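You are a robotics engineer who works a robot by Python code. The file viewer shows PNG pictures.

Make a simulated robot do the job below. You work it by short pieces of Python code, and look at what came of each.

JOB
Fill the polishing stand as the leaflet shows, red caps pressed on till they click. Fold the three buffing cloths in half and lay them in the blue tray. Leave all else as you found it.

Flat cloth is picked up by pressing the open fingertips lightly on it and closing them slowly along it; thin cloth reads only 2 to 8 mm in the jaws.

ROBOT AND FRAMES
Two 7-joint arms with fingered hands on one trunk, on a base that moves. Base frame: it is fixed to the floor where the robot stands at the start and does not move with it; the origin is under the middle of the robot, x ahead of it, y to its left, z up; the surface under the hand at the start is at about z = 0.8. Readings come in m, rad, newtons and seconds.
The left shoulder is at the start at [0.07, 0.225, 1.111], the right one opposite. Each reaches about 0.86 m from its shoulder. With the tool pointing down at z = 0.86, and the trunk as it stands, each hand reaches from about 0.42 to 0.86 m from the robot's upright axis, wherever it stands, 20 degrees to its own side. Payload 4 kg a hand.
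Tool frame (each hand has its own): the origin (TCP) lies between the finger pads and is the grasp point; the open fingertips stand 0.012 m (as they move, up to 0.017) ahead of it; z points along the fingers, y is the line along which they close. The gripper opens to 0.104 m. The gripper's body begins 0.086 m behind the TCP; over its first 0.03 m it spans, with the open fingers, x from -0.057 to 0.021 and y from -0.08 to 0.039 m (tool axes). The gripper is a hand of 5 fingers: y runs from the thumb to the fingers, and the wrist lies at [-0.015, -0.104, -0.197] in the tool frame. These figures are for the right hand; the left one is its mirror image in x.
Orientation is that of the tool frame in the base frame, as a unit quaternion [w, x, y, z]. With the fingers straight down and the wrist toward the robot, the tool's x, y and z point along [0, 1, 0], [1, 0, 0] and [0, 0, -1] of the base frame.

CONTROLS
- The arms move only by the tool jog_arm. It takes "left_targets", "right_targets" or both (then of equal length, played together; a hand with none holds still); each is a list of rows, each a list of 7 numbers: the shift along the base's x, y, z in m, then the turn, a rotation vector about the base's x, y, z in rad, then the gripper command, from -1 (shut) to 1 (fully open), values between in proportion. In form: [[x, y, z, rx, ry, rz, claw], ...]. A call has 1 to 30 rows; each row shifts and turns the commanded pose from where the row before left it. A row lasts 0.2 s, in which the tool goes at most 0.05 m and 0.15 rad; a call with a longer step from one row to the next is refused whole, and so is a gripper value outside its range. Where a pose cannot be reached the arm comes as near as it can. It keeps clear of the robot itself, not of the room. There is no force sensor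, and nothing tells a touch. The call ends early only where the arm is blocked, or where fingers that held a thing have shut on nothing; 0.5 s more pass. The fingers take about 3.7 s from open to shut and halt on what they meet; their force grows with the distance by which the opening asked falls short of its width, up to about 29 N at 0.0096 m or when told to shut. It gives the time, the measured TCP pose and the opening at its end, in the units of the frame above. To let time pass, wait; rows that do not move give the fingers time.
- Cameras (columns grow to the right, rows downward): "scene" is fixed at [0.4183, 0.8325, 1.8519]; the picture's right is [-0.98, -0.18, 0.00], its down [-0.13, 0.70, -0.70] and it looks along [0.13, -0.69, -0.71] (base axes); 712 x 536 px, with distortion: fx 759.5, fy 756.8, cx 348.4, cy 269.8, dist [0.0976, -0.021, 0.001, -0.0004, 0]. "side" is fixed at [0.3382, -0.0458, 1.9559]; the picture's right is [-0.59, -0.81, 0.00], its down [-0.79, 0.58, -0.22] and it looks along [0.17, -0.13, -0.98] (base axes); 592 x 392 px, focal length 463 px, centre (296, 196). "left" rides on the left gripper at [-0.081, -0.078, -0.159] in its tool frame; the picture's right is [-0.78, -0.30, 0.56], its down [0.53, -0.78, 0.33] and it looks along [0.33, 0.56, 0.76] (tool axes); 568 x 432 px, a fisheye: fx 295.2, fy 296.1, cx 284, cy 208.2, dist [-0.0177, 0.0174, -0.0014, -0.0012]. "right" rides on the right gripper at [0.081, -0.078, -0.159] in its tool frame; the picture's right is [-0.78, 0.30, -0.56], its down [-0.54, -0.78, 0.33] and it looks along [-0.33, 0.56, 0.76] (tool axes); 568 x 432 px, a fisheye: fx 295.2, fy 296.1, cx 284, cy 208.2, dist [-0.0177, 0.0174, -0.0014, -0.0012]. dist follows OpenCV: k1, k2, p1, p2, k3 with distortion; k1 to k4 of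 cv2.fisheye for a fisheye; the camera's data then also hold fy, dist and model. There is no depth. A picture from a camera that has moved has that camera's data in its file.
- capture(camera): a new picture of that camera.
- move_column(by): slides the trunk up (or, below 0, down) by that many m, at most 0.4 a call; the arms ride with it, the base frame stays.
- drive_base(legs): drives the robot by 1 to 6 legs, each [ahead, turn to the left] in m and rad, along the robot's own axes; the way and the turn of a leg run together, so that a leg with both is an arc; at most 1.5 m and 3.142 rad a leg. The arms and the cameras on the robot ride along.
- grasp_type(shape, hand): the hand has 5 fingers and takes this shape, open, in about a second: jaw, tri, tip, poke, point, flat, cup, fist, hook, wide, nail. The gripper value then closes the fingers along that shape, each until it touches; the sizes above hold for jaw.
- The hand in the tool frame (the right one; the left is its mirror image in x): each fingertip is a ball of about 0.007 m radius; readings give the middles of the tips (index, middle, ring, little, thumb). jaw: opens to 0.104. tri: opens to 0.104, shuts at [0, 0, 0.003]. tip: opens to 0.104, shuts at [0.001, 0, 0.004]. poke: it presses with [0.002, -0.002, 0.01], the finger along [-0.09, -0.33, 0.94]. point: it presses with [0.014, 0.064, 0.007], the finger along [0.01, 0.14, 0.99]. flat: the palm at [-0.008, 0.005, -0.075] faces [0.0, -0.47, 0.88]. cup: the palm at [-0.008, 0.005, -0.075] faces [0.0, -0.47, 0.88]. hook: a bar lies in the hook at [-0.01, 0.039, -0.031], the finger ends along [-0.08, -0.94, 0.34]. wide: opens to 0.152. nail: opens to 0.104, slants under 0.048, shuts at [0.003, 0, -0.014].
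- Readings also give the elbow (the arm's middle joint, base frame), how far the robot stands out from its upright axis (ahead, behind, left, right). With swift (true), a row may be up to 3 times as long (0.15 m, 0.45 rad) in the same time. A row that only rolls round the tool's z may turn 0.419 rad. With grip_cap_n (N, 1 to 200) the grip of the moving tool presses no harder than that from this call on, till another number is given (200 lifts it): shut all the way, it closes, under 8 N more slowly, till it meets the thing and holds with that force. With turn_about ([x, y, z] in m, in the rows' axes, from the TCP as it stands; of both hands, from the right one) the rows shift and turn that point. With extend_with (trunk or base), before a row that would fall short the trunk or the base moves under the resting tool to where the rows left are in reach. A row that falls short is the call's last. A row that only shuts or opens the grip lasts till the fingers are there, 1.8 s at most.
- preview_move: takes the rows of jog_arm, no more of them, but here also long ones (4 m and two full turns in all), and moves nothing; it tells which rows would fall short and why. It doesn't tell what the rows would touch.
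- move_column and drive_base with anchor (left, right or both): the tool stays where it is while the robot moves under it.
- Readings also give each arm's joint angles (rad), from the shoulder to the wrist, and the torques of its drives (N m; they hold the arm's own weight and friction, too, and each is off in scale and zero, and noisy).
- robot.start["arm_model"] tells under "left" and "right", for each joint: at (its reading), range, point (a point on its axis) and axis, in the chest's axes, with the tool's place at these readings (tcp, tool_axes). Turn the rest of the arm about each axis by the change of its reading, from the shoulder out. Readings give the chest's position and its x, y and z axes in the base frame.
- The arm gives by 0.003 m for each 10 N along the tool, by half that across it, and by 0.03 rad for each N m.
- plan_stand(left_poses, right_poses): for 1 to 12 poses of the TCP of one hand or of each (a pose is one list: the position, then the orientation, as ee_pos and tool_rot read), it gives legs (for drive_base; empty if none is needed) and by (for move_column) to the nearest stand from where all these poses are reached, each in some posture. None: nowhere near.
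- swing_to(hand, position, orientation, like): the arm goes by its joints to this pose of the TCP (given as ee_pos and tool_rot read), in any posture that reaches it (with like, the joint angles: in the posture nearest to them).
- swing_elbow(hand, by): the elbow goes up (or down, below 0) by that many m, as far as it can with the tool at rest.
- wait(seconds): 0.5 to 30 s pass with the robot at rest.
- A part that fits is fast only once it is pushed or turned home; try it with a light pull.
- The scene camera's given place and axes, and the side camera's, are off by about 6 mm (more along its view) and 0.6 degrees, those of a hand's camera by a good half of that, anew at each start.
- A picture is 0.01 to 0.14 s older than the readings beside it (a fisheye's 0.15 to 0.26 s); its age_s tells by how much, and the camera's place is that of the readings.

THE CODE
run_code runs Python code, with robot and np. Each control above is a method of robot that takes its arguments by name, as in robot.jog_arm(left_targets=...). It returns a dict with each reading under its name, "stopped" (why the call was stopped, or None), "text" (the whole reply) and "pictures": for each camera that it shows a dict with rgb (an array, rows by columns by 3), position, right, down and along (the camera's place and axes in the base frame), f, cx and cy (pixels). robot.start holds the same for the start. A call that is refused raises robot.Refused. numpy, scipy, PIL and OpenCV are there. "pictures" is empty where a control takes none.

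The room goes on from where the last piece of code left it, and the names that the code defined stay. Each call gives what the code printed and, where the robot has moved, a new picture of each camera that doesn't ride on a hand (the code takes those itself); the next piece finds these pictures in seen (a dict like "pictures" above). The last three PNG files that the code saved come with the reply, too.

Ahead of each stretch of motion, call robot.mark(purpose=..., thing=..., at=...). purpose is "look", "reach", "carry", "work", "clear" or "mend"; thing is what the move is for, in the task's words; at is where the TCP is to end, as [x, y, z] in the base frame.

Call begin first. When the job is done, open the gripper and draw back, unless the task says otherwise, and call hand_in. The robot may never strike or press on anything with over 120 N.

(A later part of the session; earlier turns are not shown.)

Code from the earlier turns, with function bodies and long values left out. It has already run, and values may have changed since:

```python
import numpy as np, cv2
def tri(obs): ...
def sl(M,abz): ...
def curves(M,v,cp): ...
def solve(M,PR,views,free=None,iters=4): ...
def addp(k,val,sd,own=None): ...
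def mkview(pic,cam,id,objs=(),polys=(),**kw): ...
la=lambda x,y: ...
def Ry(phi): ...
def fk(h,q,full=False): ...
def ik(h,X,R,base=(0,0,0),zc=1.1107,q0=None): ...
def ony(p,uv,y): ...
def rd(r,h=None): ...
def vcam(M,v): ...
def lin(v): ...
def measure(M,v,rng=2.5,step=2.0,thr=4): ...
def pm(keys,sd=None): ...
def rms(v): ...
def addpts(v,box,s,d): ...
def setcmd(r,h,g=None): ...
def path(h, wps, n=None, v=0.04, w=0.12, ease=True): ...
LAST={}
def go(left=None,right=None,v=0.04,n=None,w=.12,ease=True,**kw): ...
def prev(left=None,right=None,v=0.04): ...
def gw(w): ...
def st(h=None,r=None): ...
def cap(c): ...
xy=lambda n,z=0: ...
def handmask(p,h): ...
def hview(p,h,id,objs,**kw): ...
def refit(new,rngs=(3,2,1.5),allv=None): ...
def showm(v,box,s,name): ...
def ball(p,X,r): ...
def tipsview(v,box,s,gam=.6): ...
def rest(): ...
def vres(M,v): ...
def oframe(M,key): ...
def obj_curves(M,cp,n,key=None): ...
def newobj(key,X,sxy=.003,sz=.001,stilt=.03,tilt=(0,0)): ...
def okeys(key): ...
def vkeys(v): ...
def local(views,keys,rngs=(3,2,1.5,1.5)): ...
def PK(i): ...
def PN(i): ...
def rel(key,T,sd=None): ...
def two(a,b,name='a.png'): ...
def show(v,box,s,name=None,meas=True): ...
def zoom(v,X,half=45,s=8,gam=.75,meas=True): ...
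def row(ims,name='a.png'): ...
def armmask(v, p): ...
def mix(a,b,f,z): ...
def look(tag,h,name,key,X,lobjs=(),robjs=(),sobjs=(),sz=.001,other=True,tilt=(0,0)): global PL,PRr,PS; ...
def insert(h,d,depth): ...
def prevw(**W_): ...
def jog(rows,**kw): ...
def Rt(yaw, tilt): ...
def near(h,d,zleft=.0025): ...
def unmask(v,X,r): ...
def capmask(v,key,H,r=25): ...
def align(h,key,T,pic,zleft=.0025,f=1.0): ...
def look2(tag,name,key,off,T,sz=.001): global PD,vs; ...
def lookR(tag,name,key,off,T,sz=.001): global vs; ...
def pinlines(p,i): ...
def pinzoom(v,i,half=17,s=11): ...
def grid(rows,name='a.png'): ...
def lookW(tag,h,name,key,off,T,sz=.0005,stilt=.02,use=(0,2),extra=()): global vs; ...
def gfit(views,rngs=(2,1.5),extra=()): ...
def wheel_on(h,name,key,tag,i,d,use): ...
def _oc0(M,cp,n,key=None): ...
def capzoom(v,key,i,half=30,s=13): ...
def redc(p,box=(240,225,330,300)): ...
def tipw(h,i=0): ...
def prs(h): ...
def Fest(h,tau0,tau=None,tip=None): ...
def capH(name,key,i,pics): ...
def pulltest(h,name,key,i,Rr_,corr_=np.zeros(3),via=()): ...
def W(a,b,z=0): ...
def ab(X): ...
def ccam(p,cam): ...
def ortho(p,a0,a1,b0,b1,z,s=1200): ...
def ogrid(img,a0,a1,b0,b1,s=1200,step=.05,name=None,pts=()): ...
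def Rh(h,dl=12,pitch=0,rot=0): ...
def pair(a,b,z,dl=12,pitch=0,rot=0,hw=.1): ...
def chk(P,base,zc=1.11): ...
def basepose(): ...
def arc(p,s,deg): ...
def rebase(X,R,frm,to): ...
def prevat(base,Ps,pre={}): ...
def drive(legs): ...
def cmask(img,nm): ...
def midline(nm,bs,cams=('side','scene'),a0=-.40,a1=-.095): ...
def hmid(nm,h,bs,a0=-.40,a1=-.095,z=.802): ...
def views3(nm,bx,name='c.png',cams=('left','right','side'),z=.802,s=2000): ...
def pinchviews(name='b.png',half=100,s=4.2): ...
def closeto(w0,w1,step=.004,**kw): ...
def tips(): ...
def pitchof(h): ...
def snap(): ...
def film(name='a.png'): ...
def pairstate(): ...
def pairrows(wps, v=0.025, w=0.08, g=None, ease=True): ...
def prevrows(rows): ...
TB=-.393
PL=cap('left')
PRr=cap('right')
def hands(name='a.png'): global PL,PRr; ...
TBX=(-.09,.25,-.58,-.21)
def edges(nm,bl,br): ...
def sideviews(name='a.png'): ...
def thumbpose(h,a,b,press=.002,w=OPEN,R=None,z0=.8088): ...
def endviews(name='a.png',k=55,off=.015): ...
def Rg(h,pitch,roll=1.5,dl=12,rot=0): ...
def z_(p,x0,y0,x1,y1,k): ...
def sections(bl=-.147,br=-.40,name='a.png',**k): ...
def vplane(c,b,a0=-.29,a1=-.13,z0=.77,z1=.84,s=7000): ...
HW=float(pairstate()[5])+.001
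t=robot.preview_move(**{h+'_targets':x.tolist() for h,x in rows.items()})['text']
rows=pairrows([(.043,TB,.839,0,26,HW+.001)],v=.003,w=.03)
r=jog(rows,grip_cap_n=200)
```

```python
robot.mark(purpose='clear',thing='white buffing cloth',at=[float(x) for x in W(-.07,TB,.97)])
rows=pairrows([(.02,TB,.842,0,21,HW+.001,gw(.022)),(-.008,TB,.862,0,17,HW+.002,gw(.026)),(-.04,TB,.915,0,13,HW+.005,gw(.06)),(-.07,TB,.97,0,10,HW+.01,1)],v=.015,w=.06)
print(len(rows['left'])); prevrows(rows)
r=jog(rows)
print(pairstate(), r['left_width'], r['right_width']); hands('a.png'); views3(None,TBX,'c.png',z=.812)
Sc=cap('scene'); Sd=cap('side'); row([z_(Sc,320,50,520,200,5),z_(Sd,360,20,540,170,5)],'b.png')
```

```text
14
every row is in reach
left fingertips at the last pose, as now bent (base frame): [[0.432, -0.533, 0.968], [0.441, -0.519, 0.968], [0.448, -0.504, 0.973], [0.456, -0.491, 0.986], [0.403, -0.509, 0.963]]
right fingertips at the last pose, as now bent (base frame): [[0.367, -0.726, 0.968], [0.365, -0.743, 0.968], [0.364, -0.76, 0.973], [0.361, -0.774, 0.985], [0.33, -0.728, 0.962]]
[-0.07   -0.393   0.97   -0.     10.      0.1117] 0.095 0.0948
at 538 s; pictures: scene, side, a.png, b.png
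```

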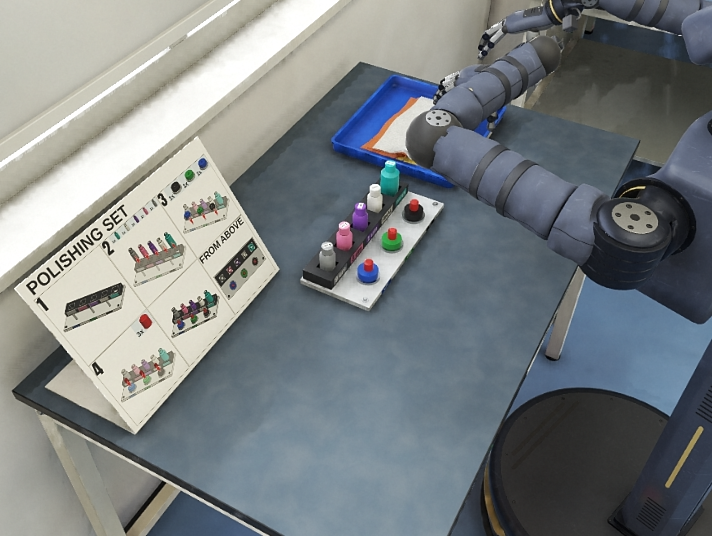

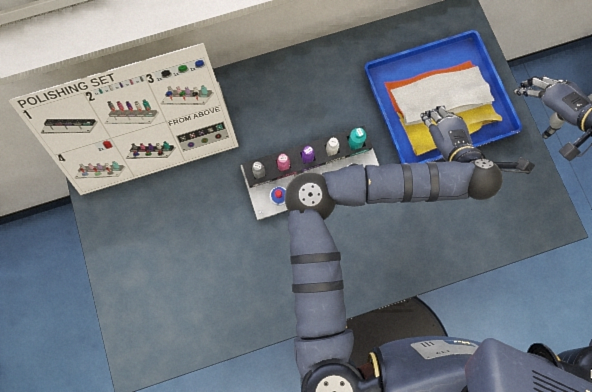

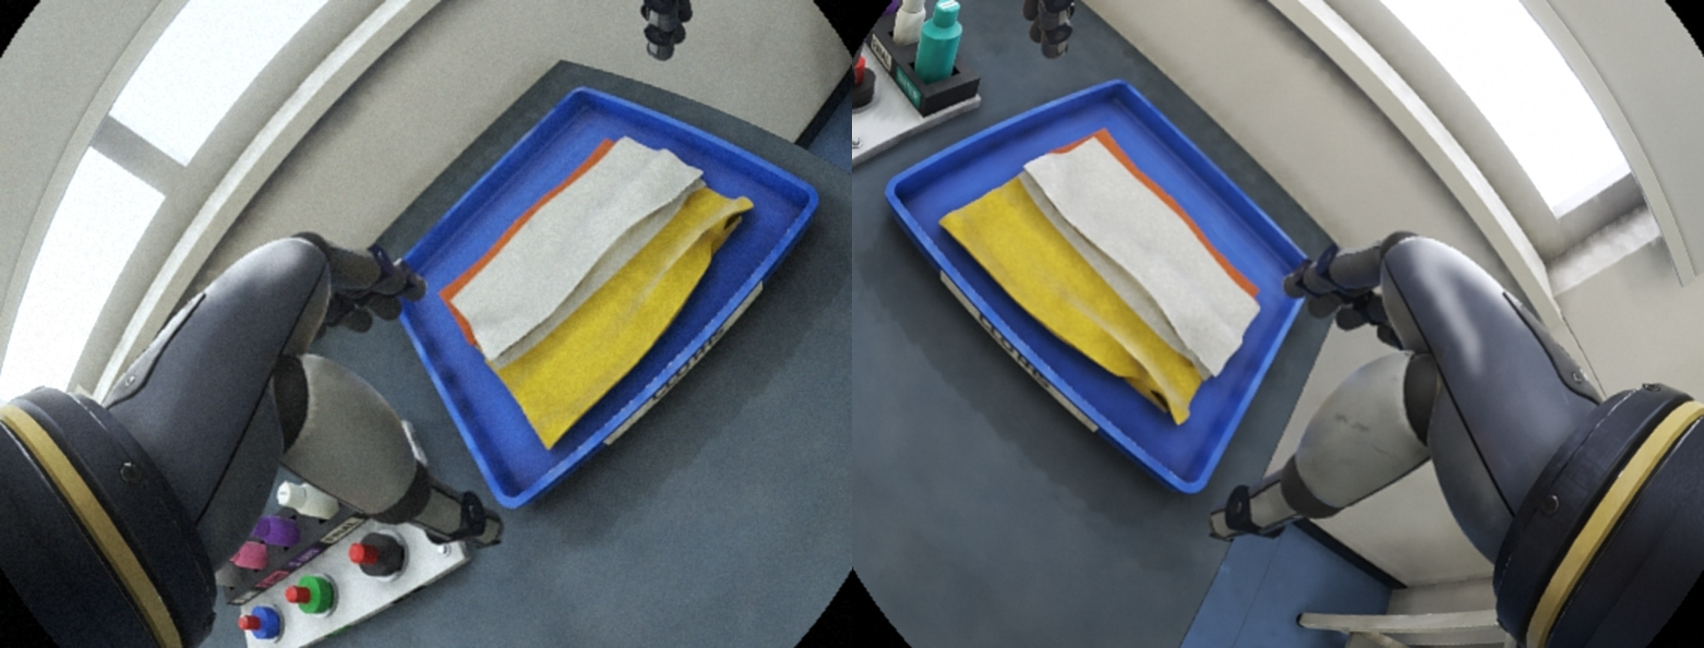

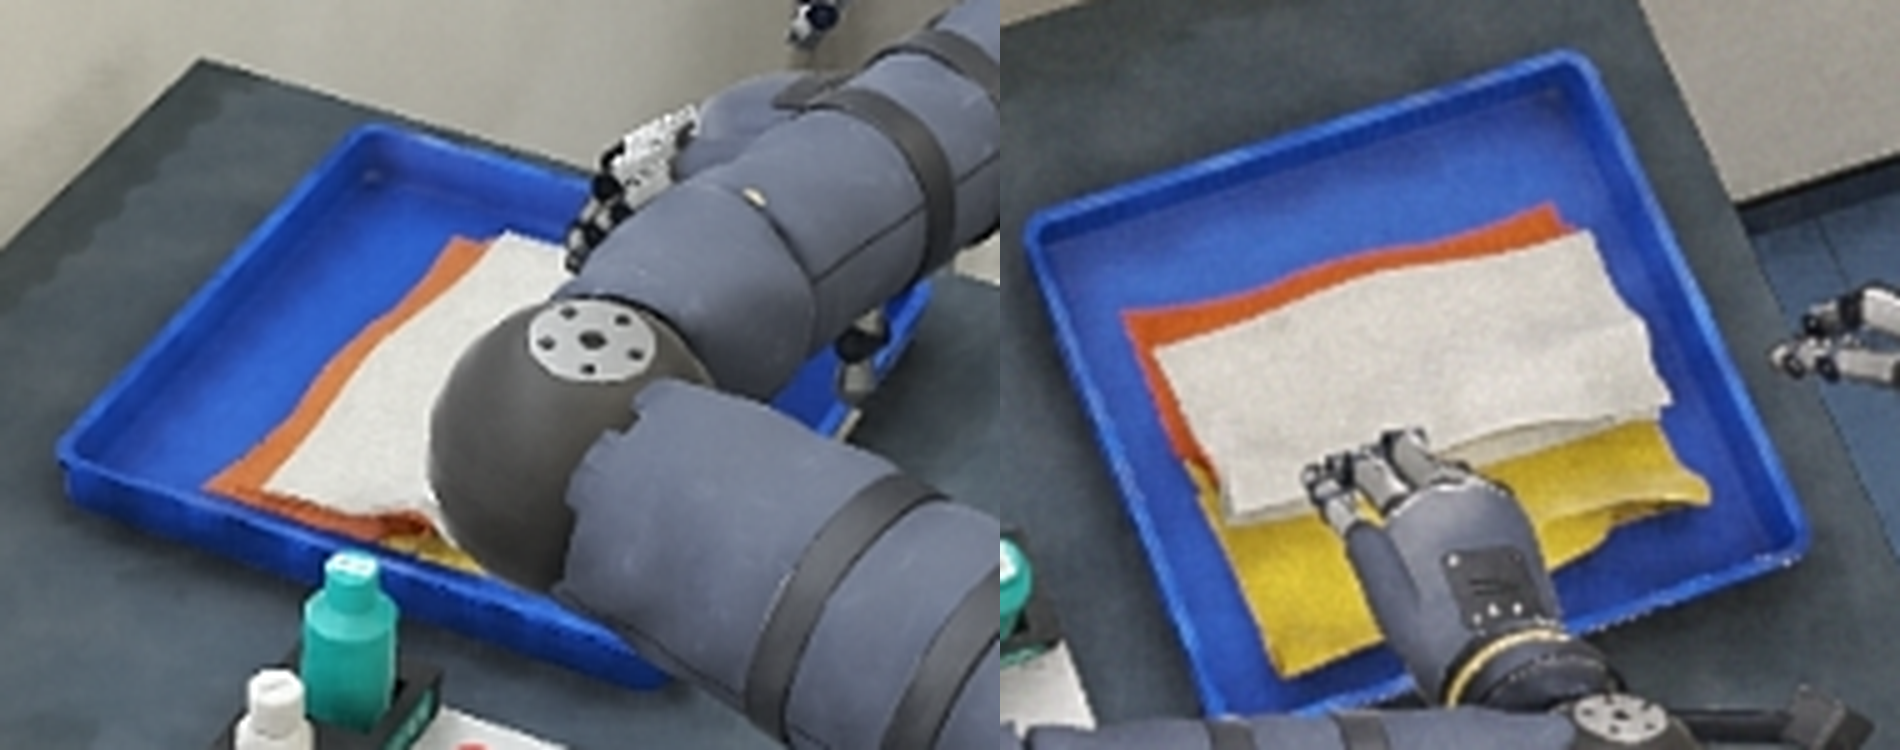

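View /workdir/runs/start0/c.png

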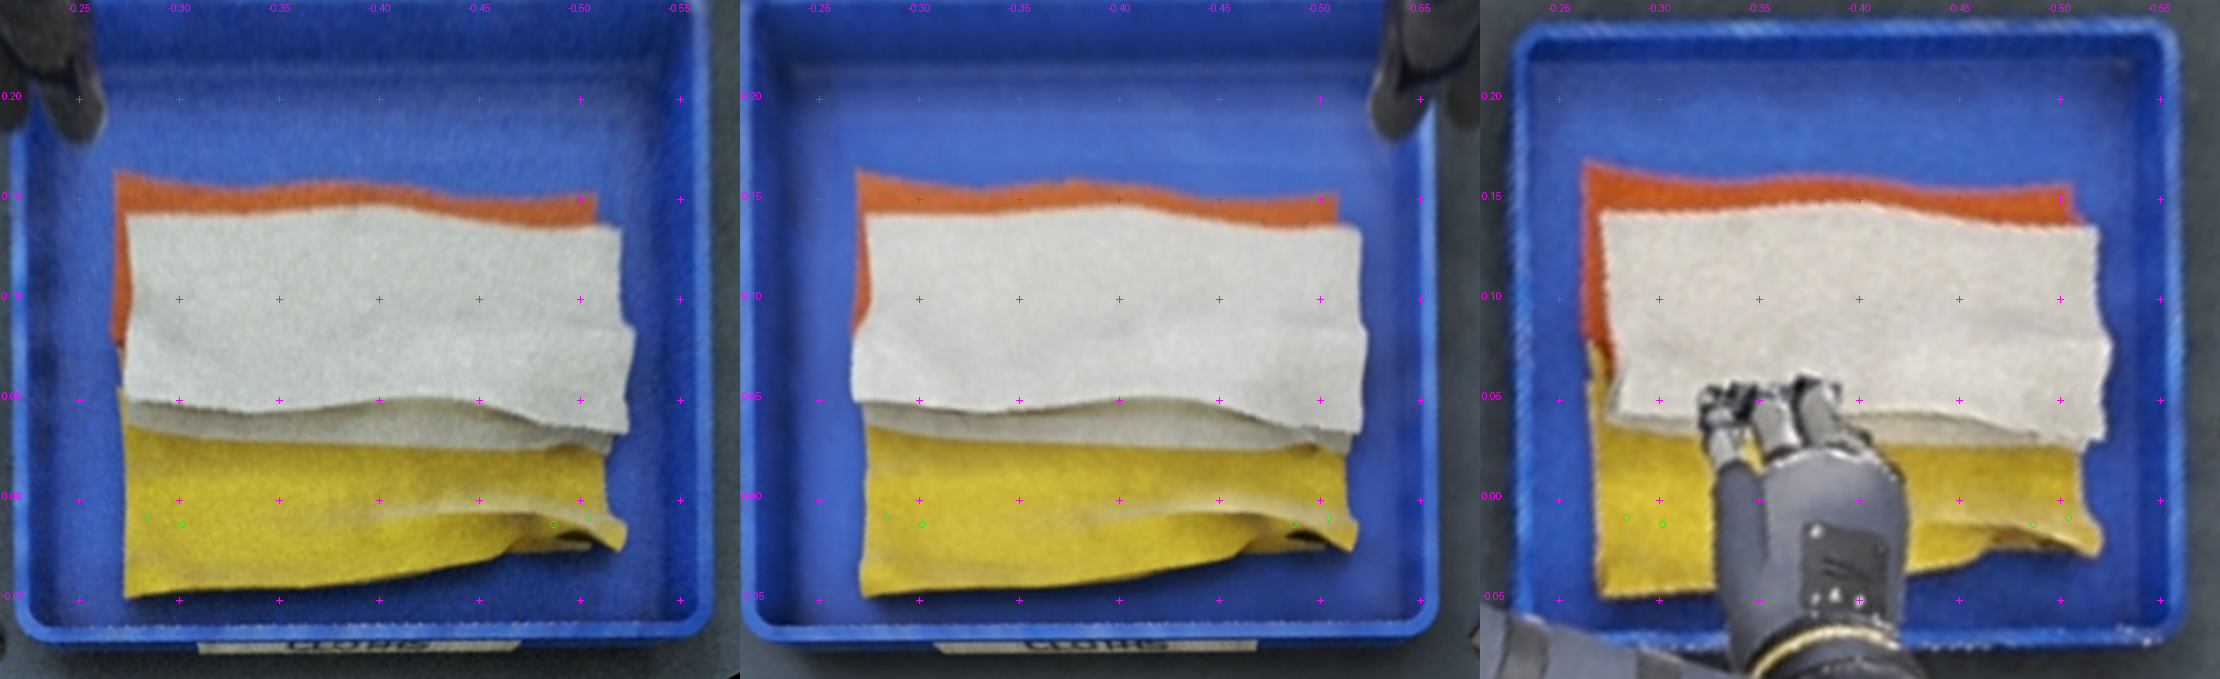

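```python
robot.mark(purpose='clear',thing='blue tray',at=[float(x) for x in W(-.166,-.364,.97)])
drive([(-.10,0)])
print(LAST['left_width'],LAST['right_width'],LAST['left_elbow'])
Sc=cap('scene'); Sd=cap('side'); row([z_(Sc,10,130,290,440,3),z_(Sc,290,140,460,320,5)],'b.png'); hands('a.png')
```

```text
base [ -0.682  -0.042 -16.832] stopped None
0.0948 0.095 [0.382, -0.12, 1.135]
at 541 s; pictures: scene, side, b.png, a.png
```

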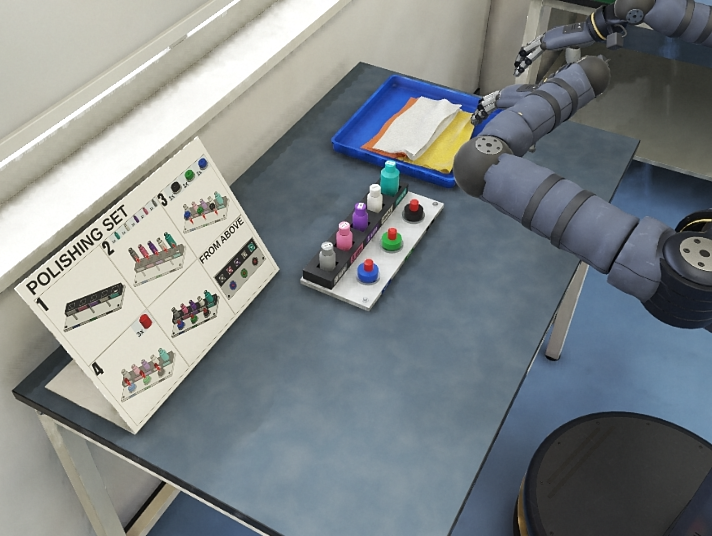

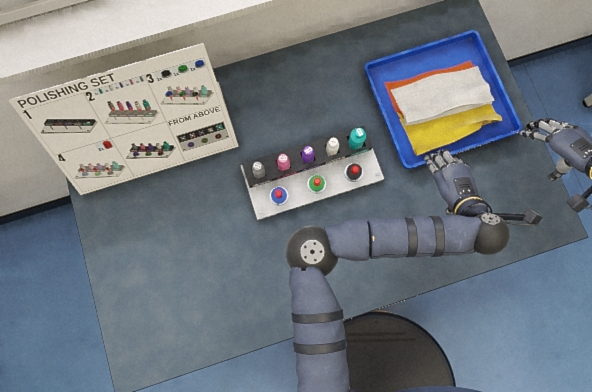

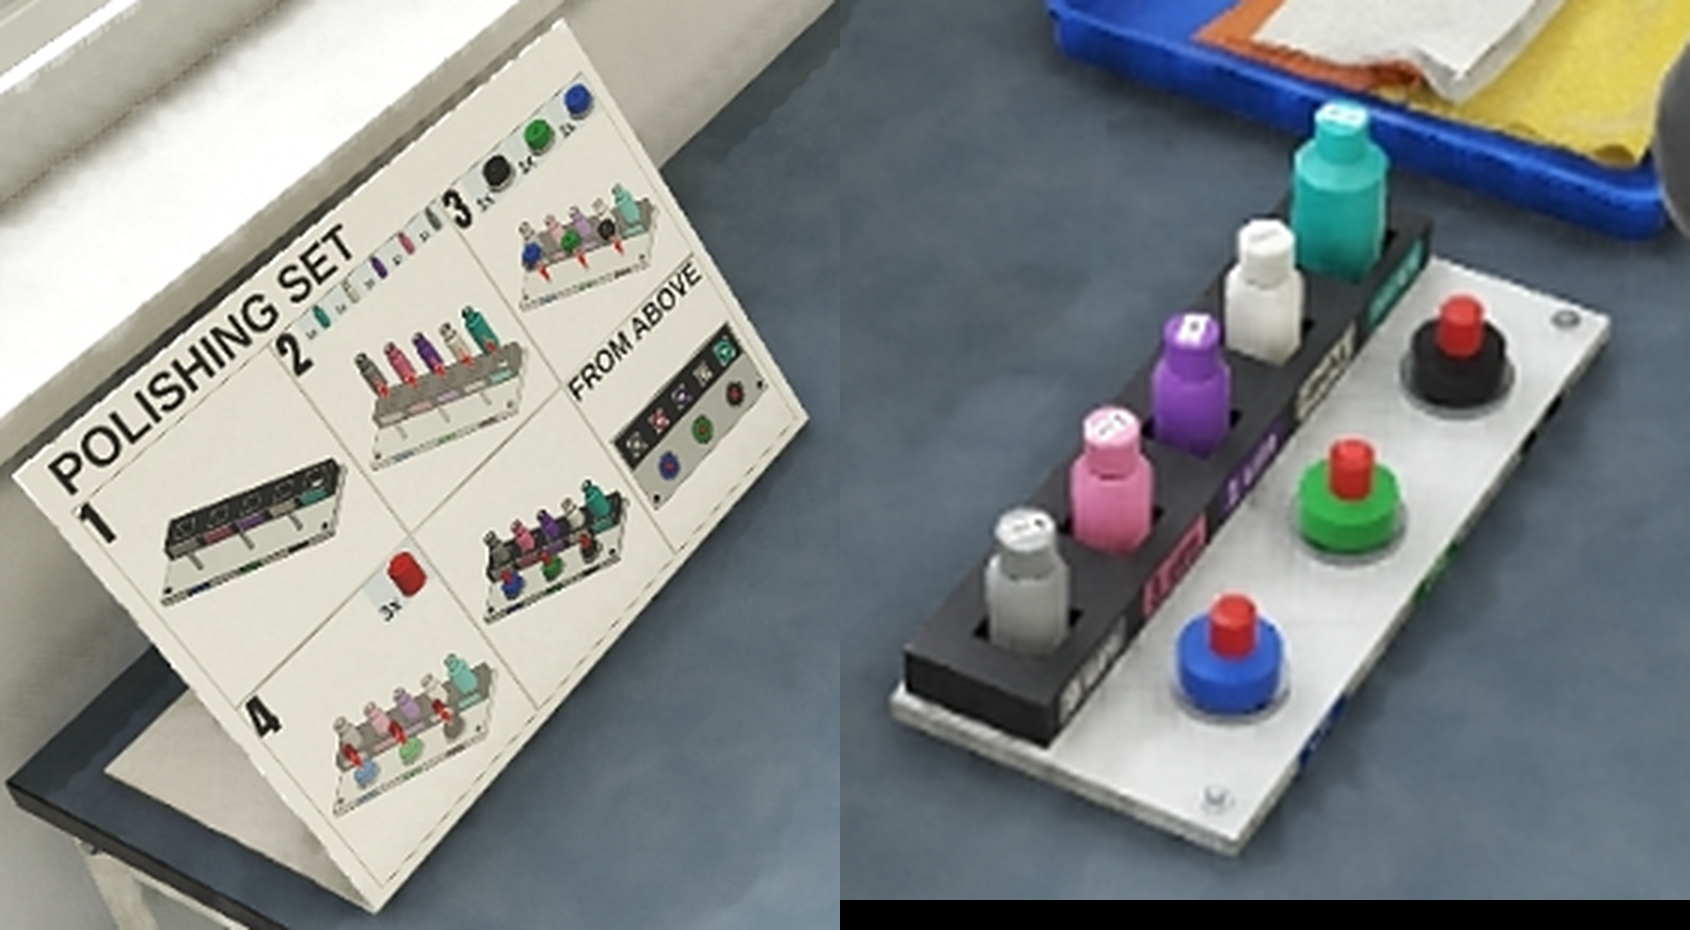

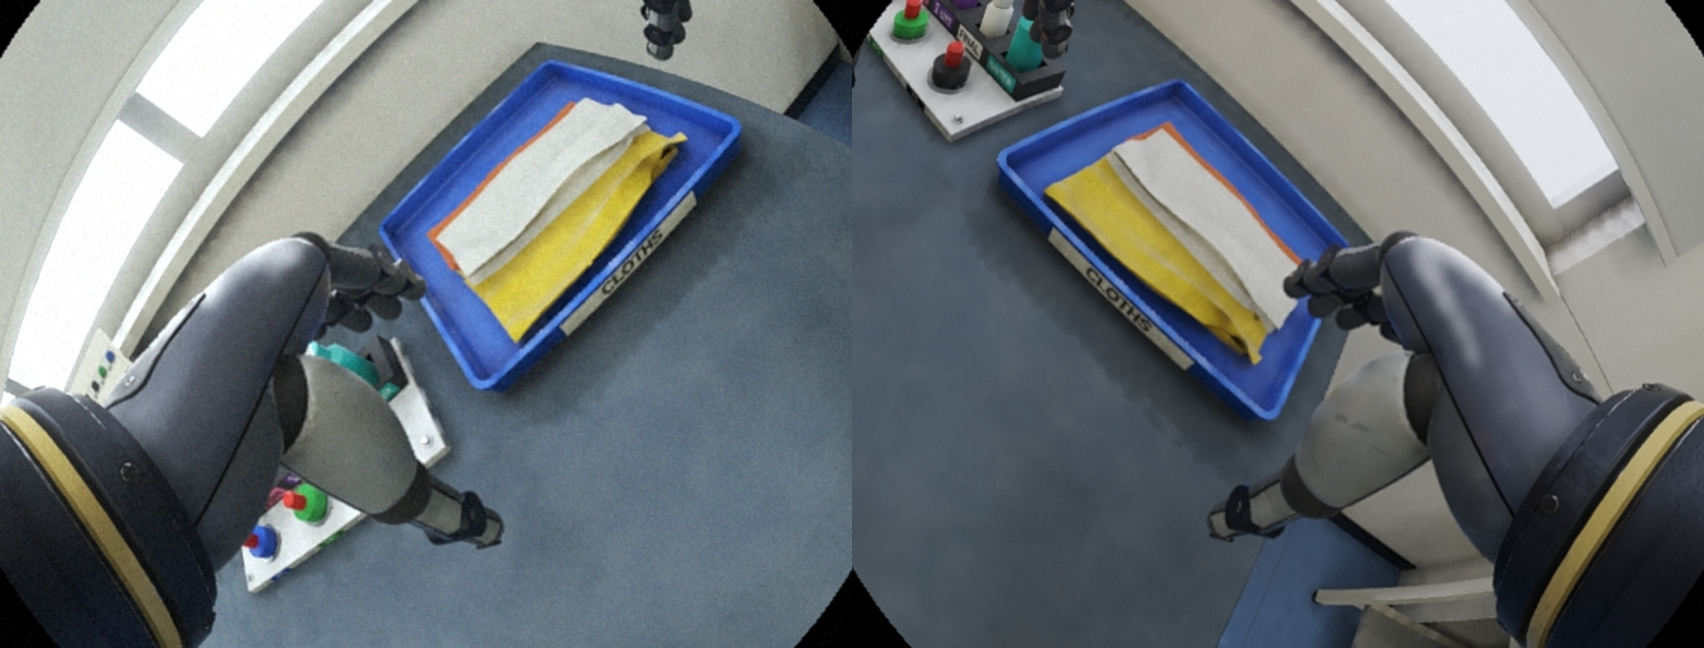

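View /workdir/runs/start0/scene0.png

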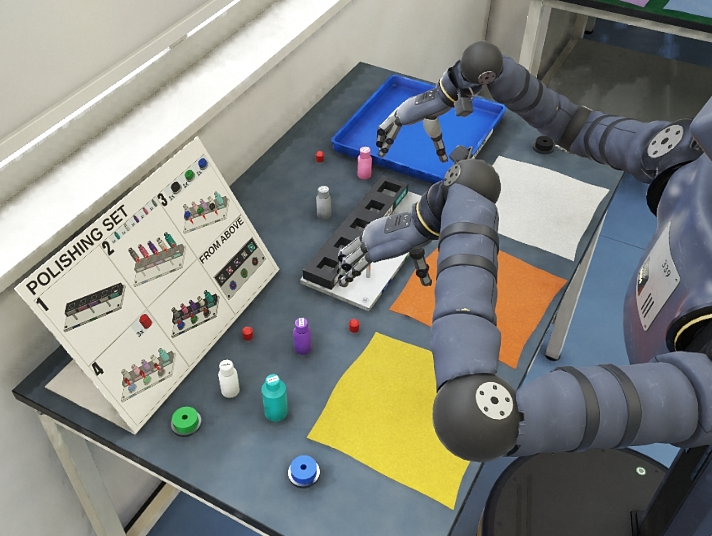

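View /workdir/runs/start0/side0.png

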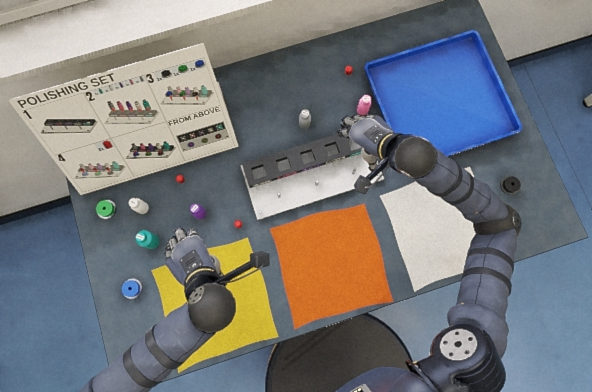

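Request:
hand_in()

```text
Handed in.
```

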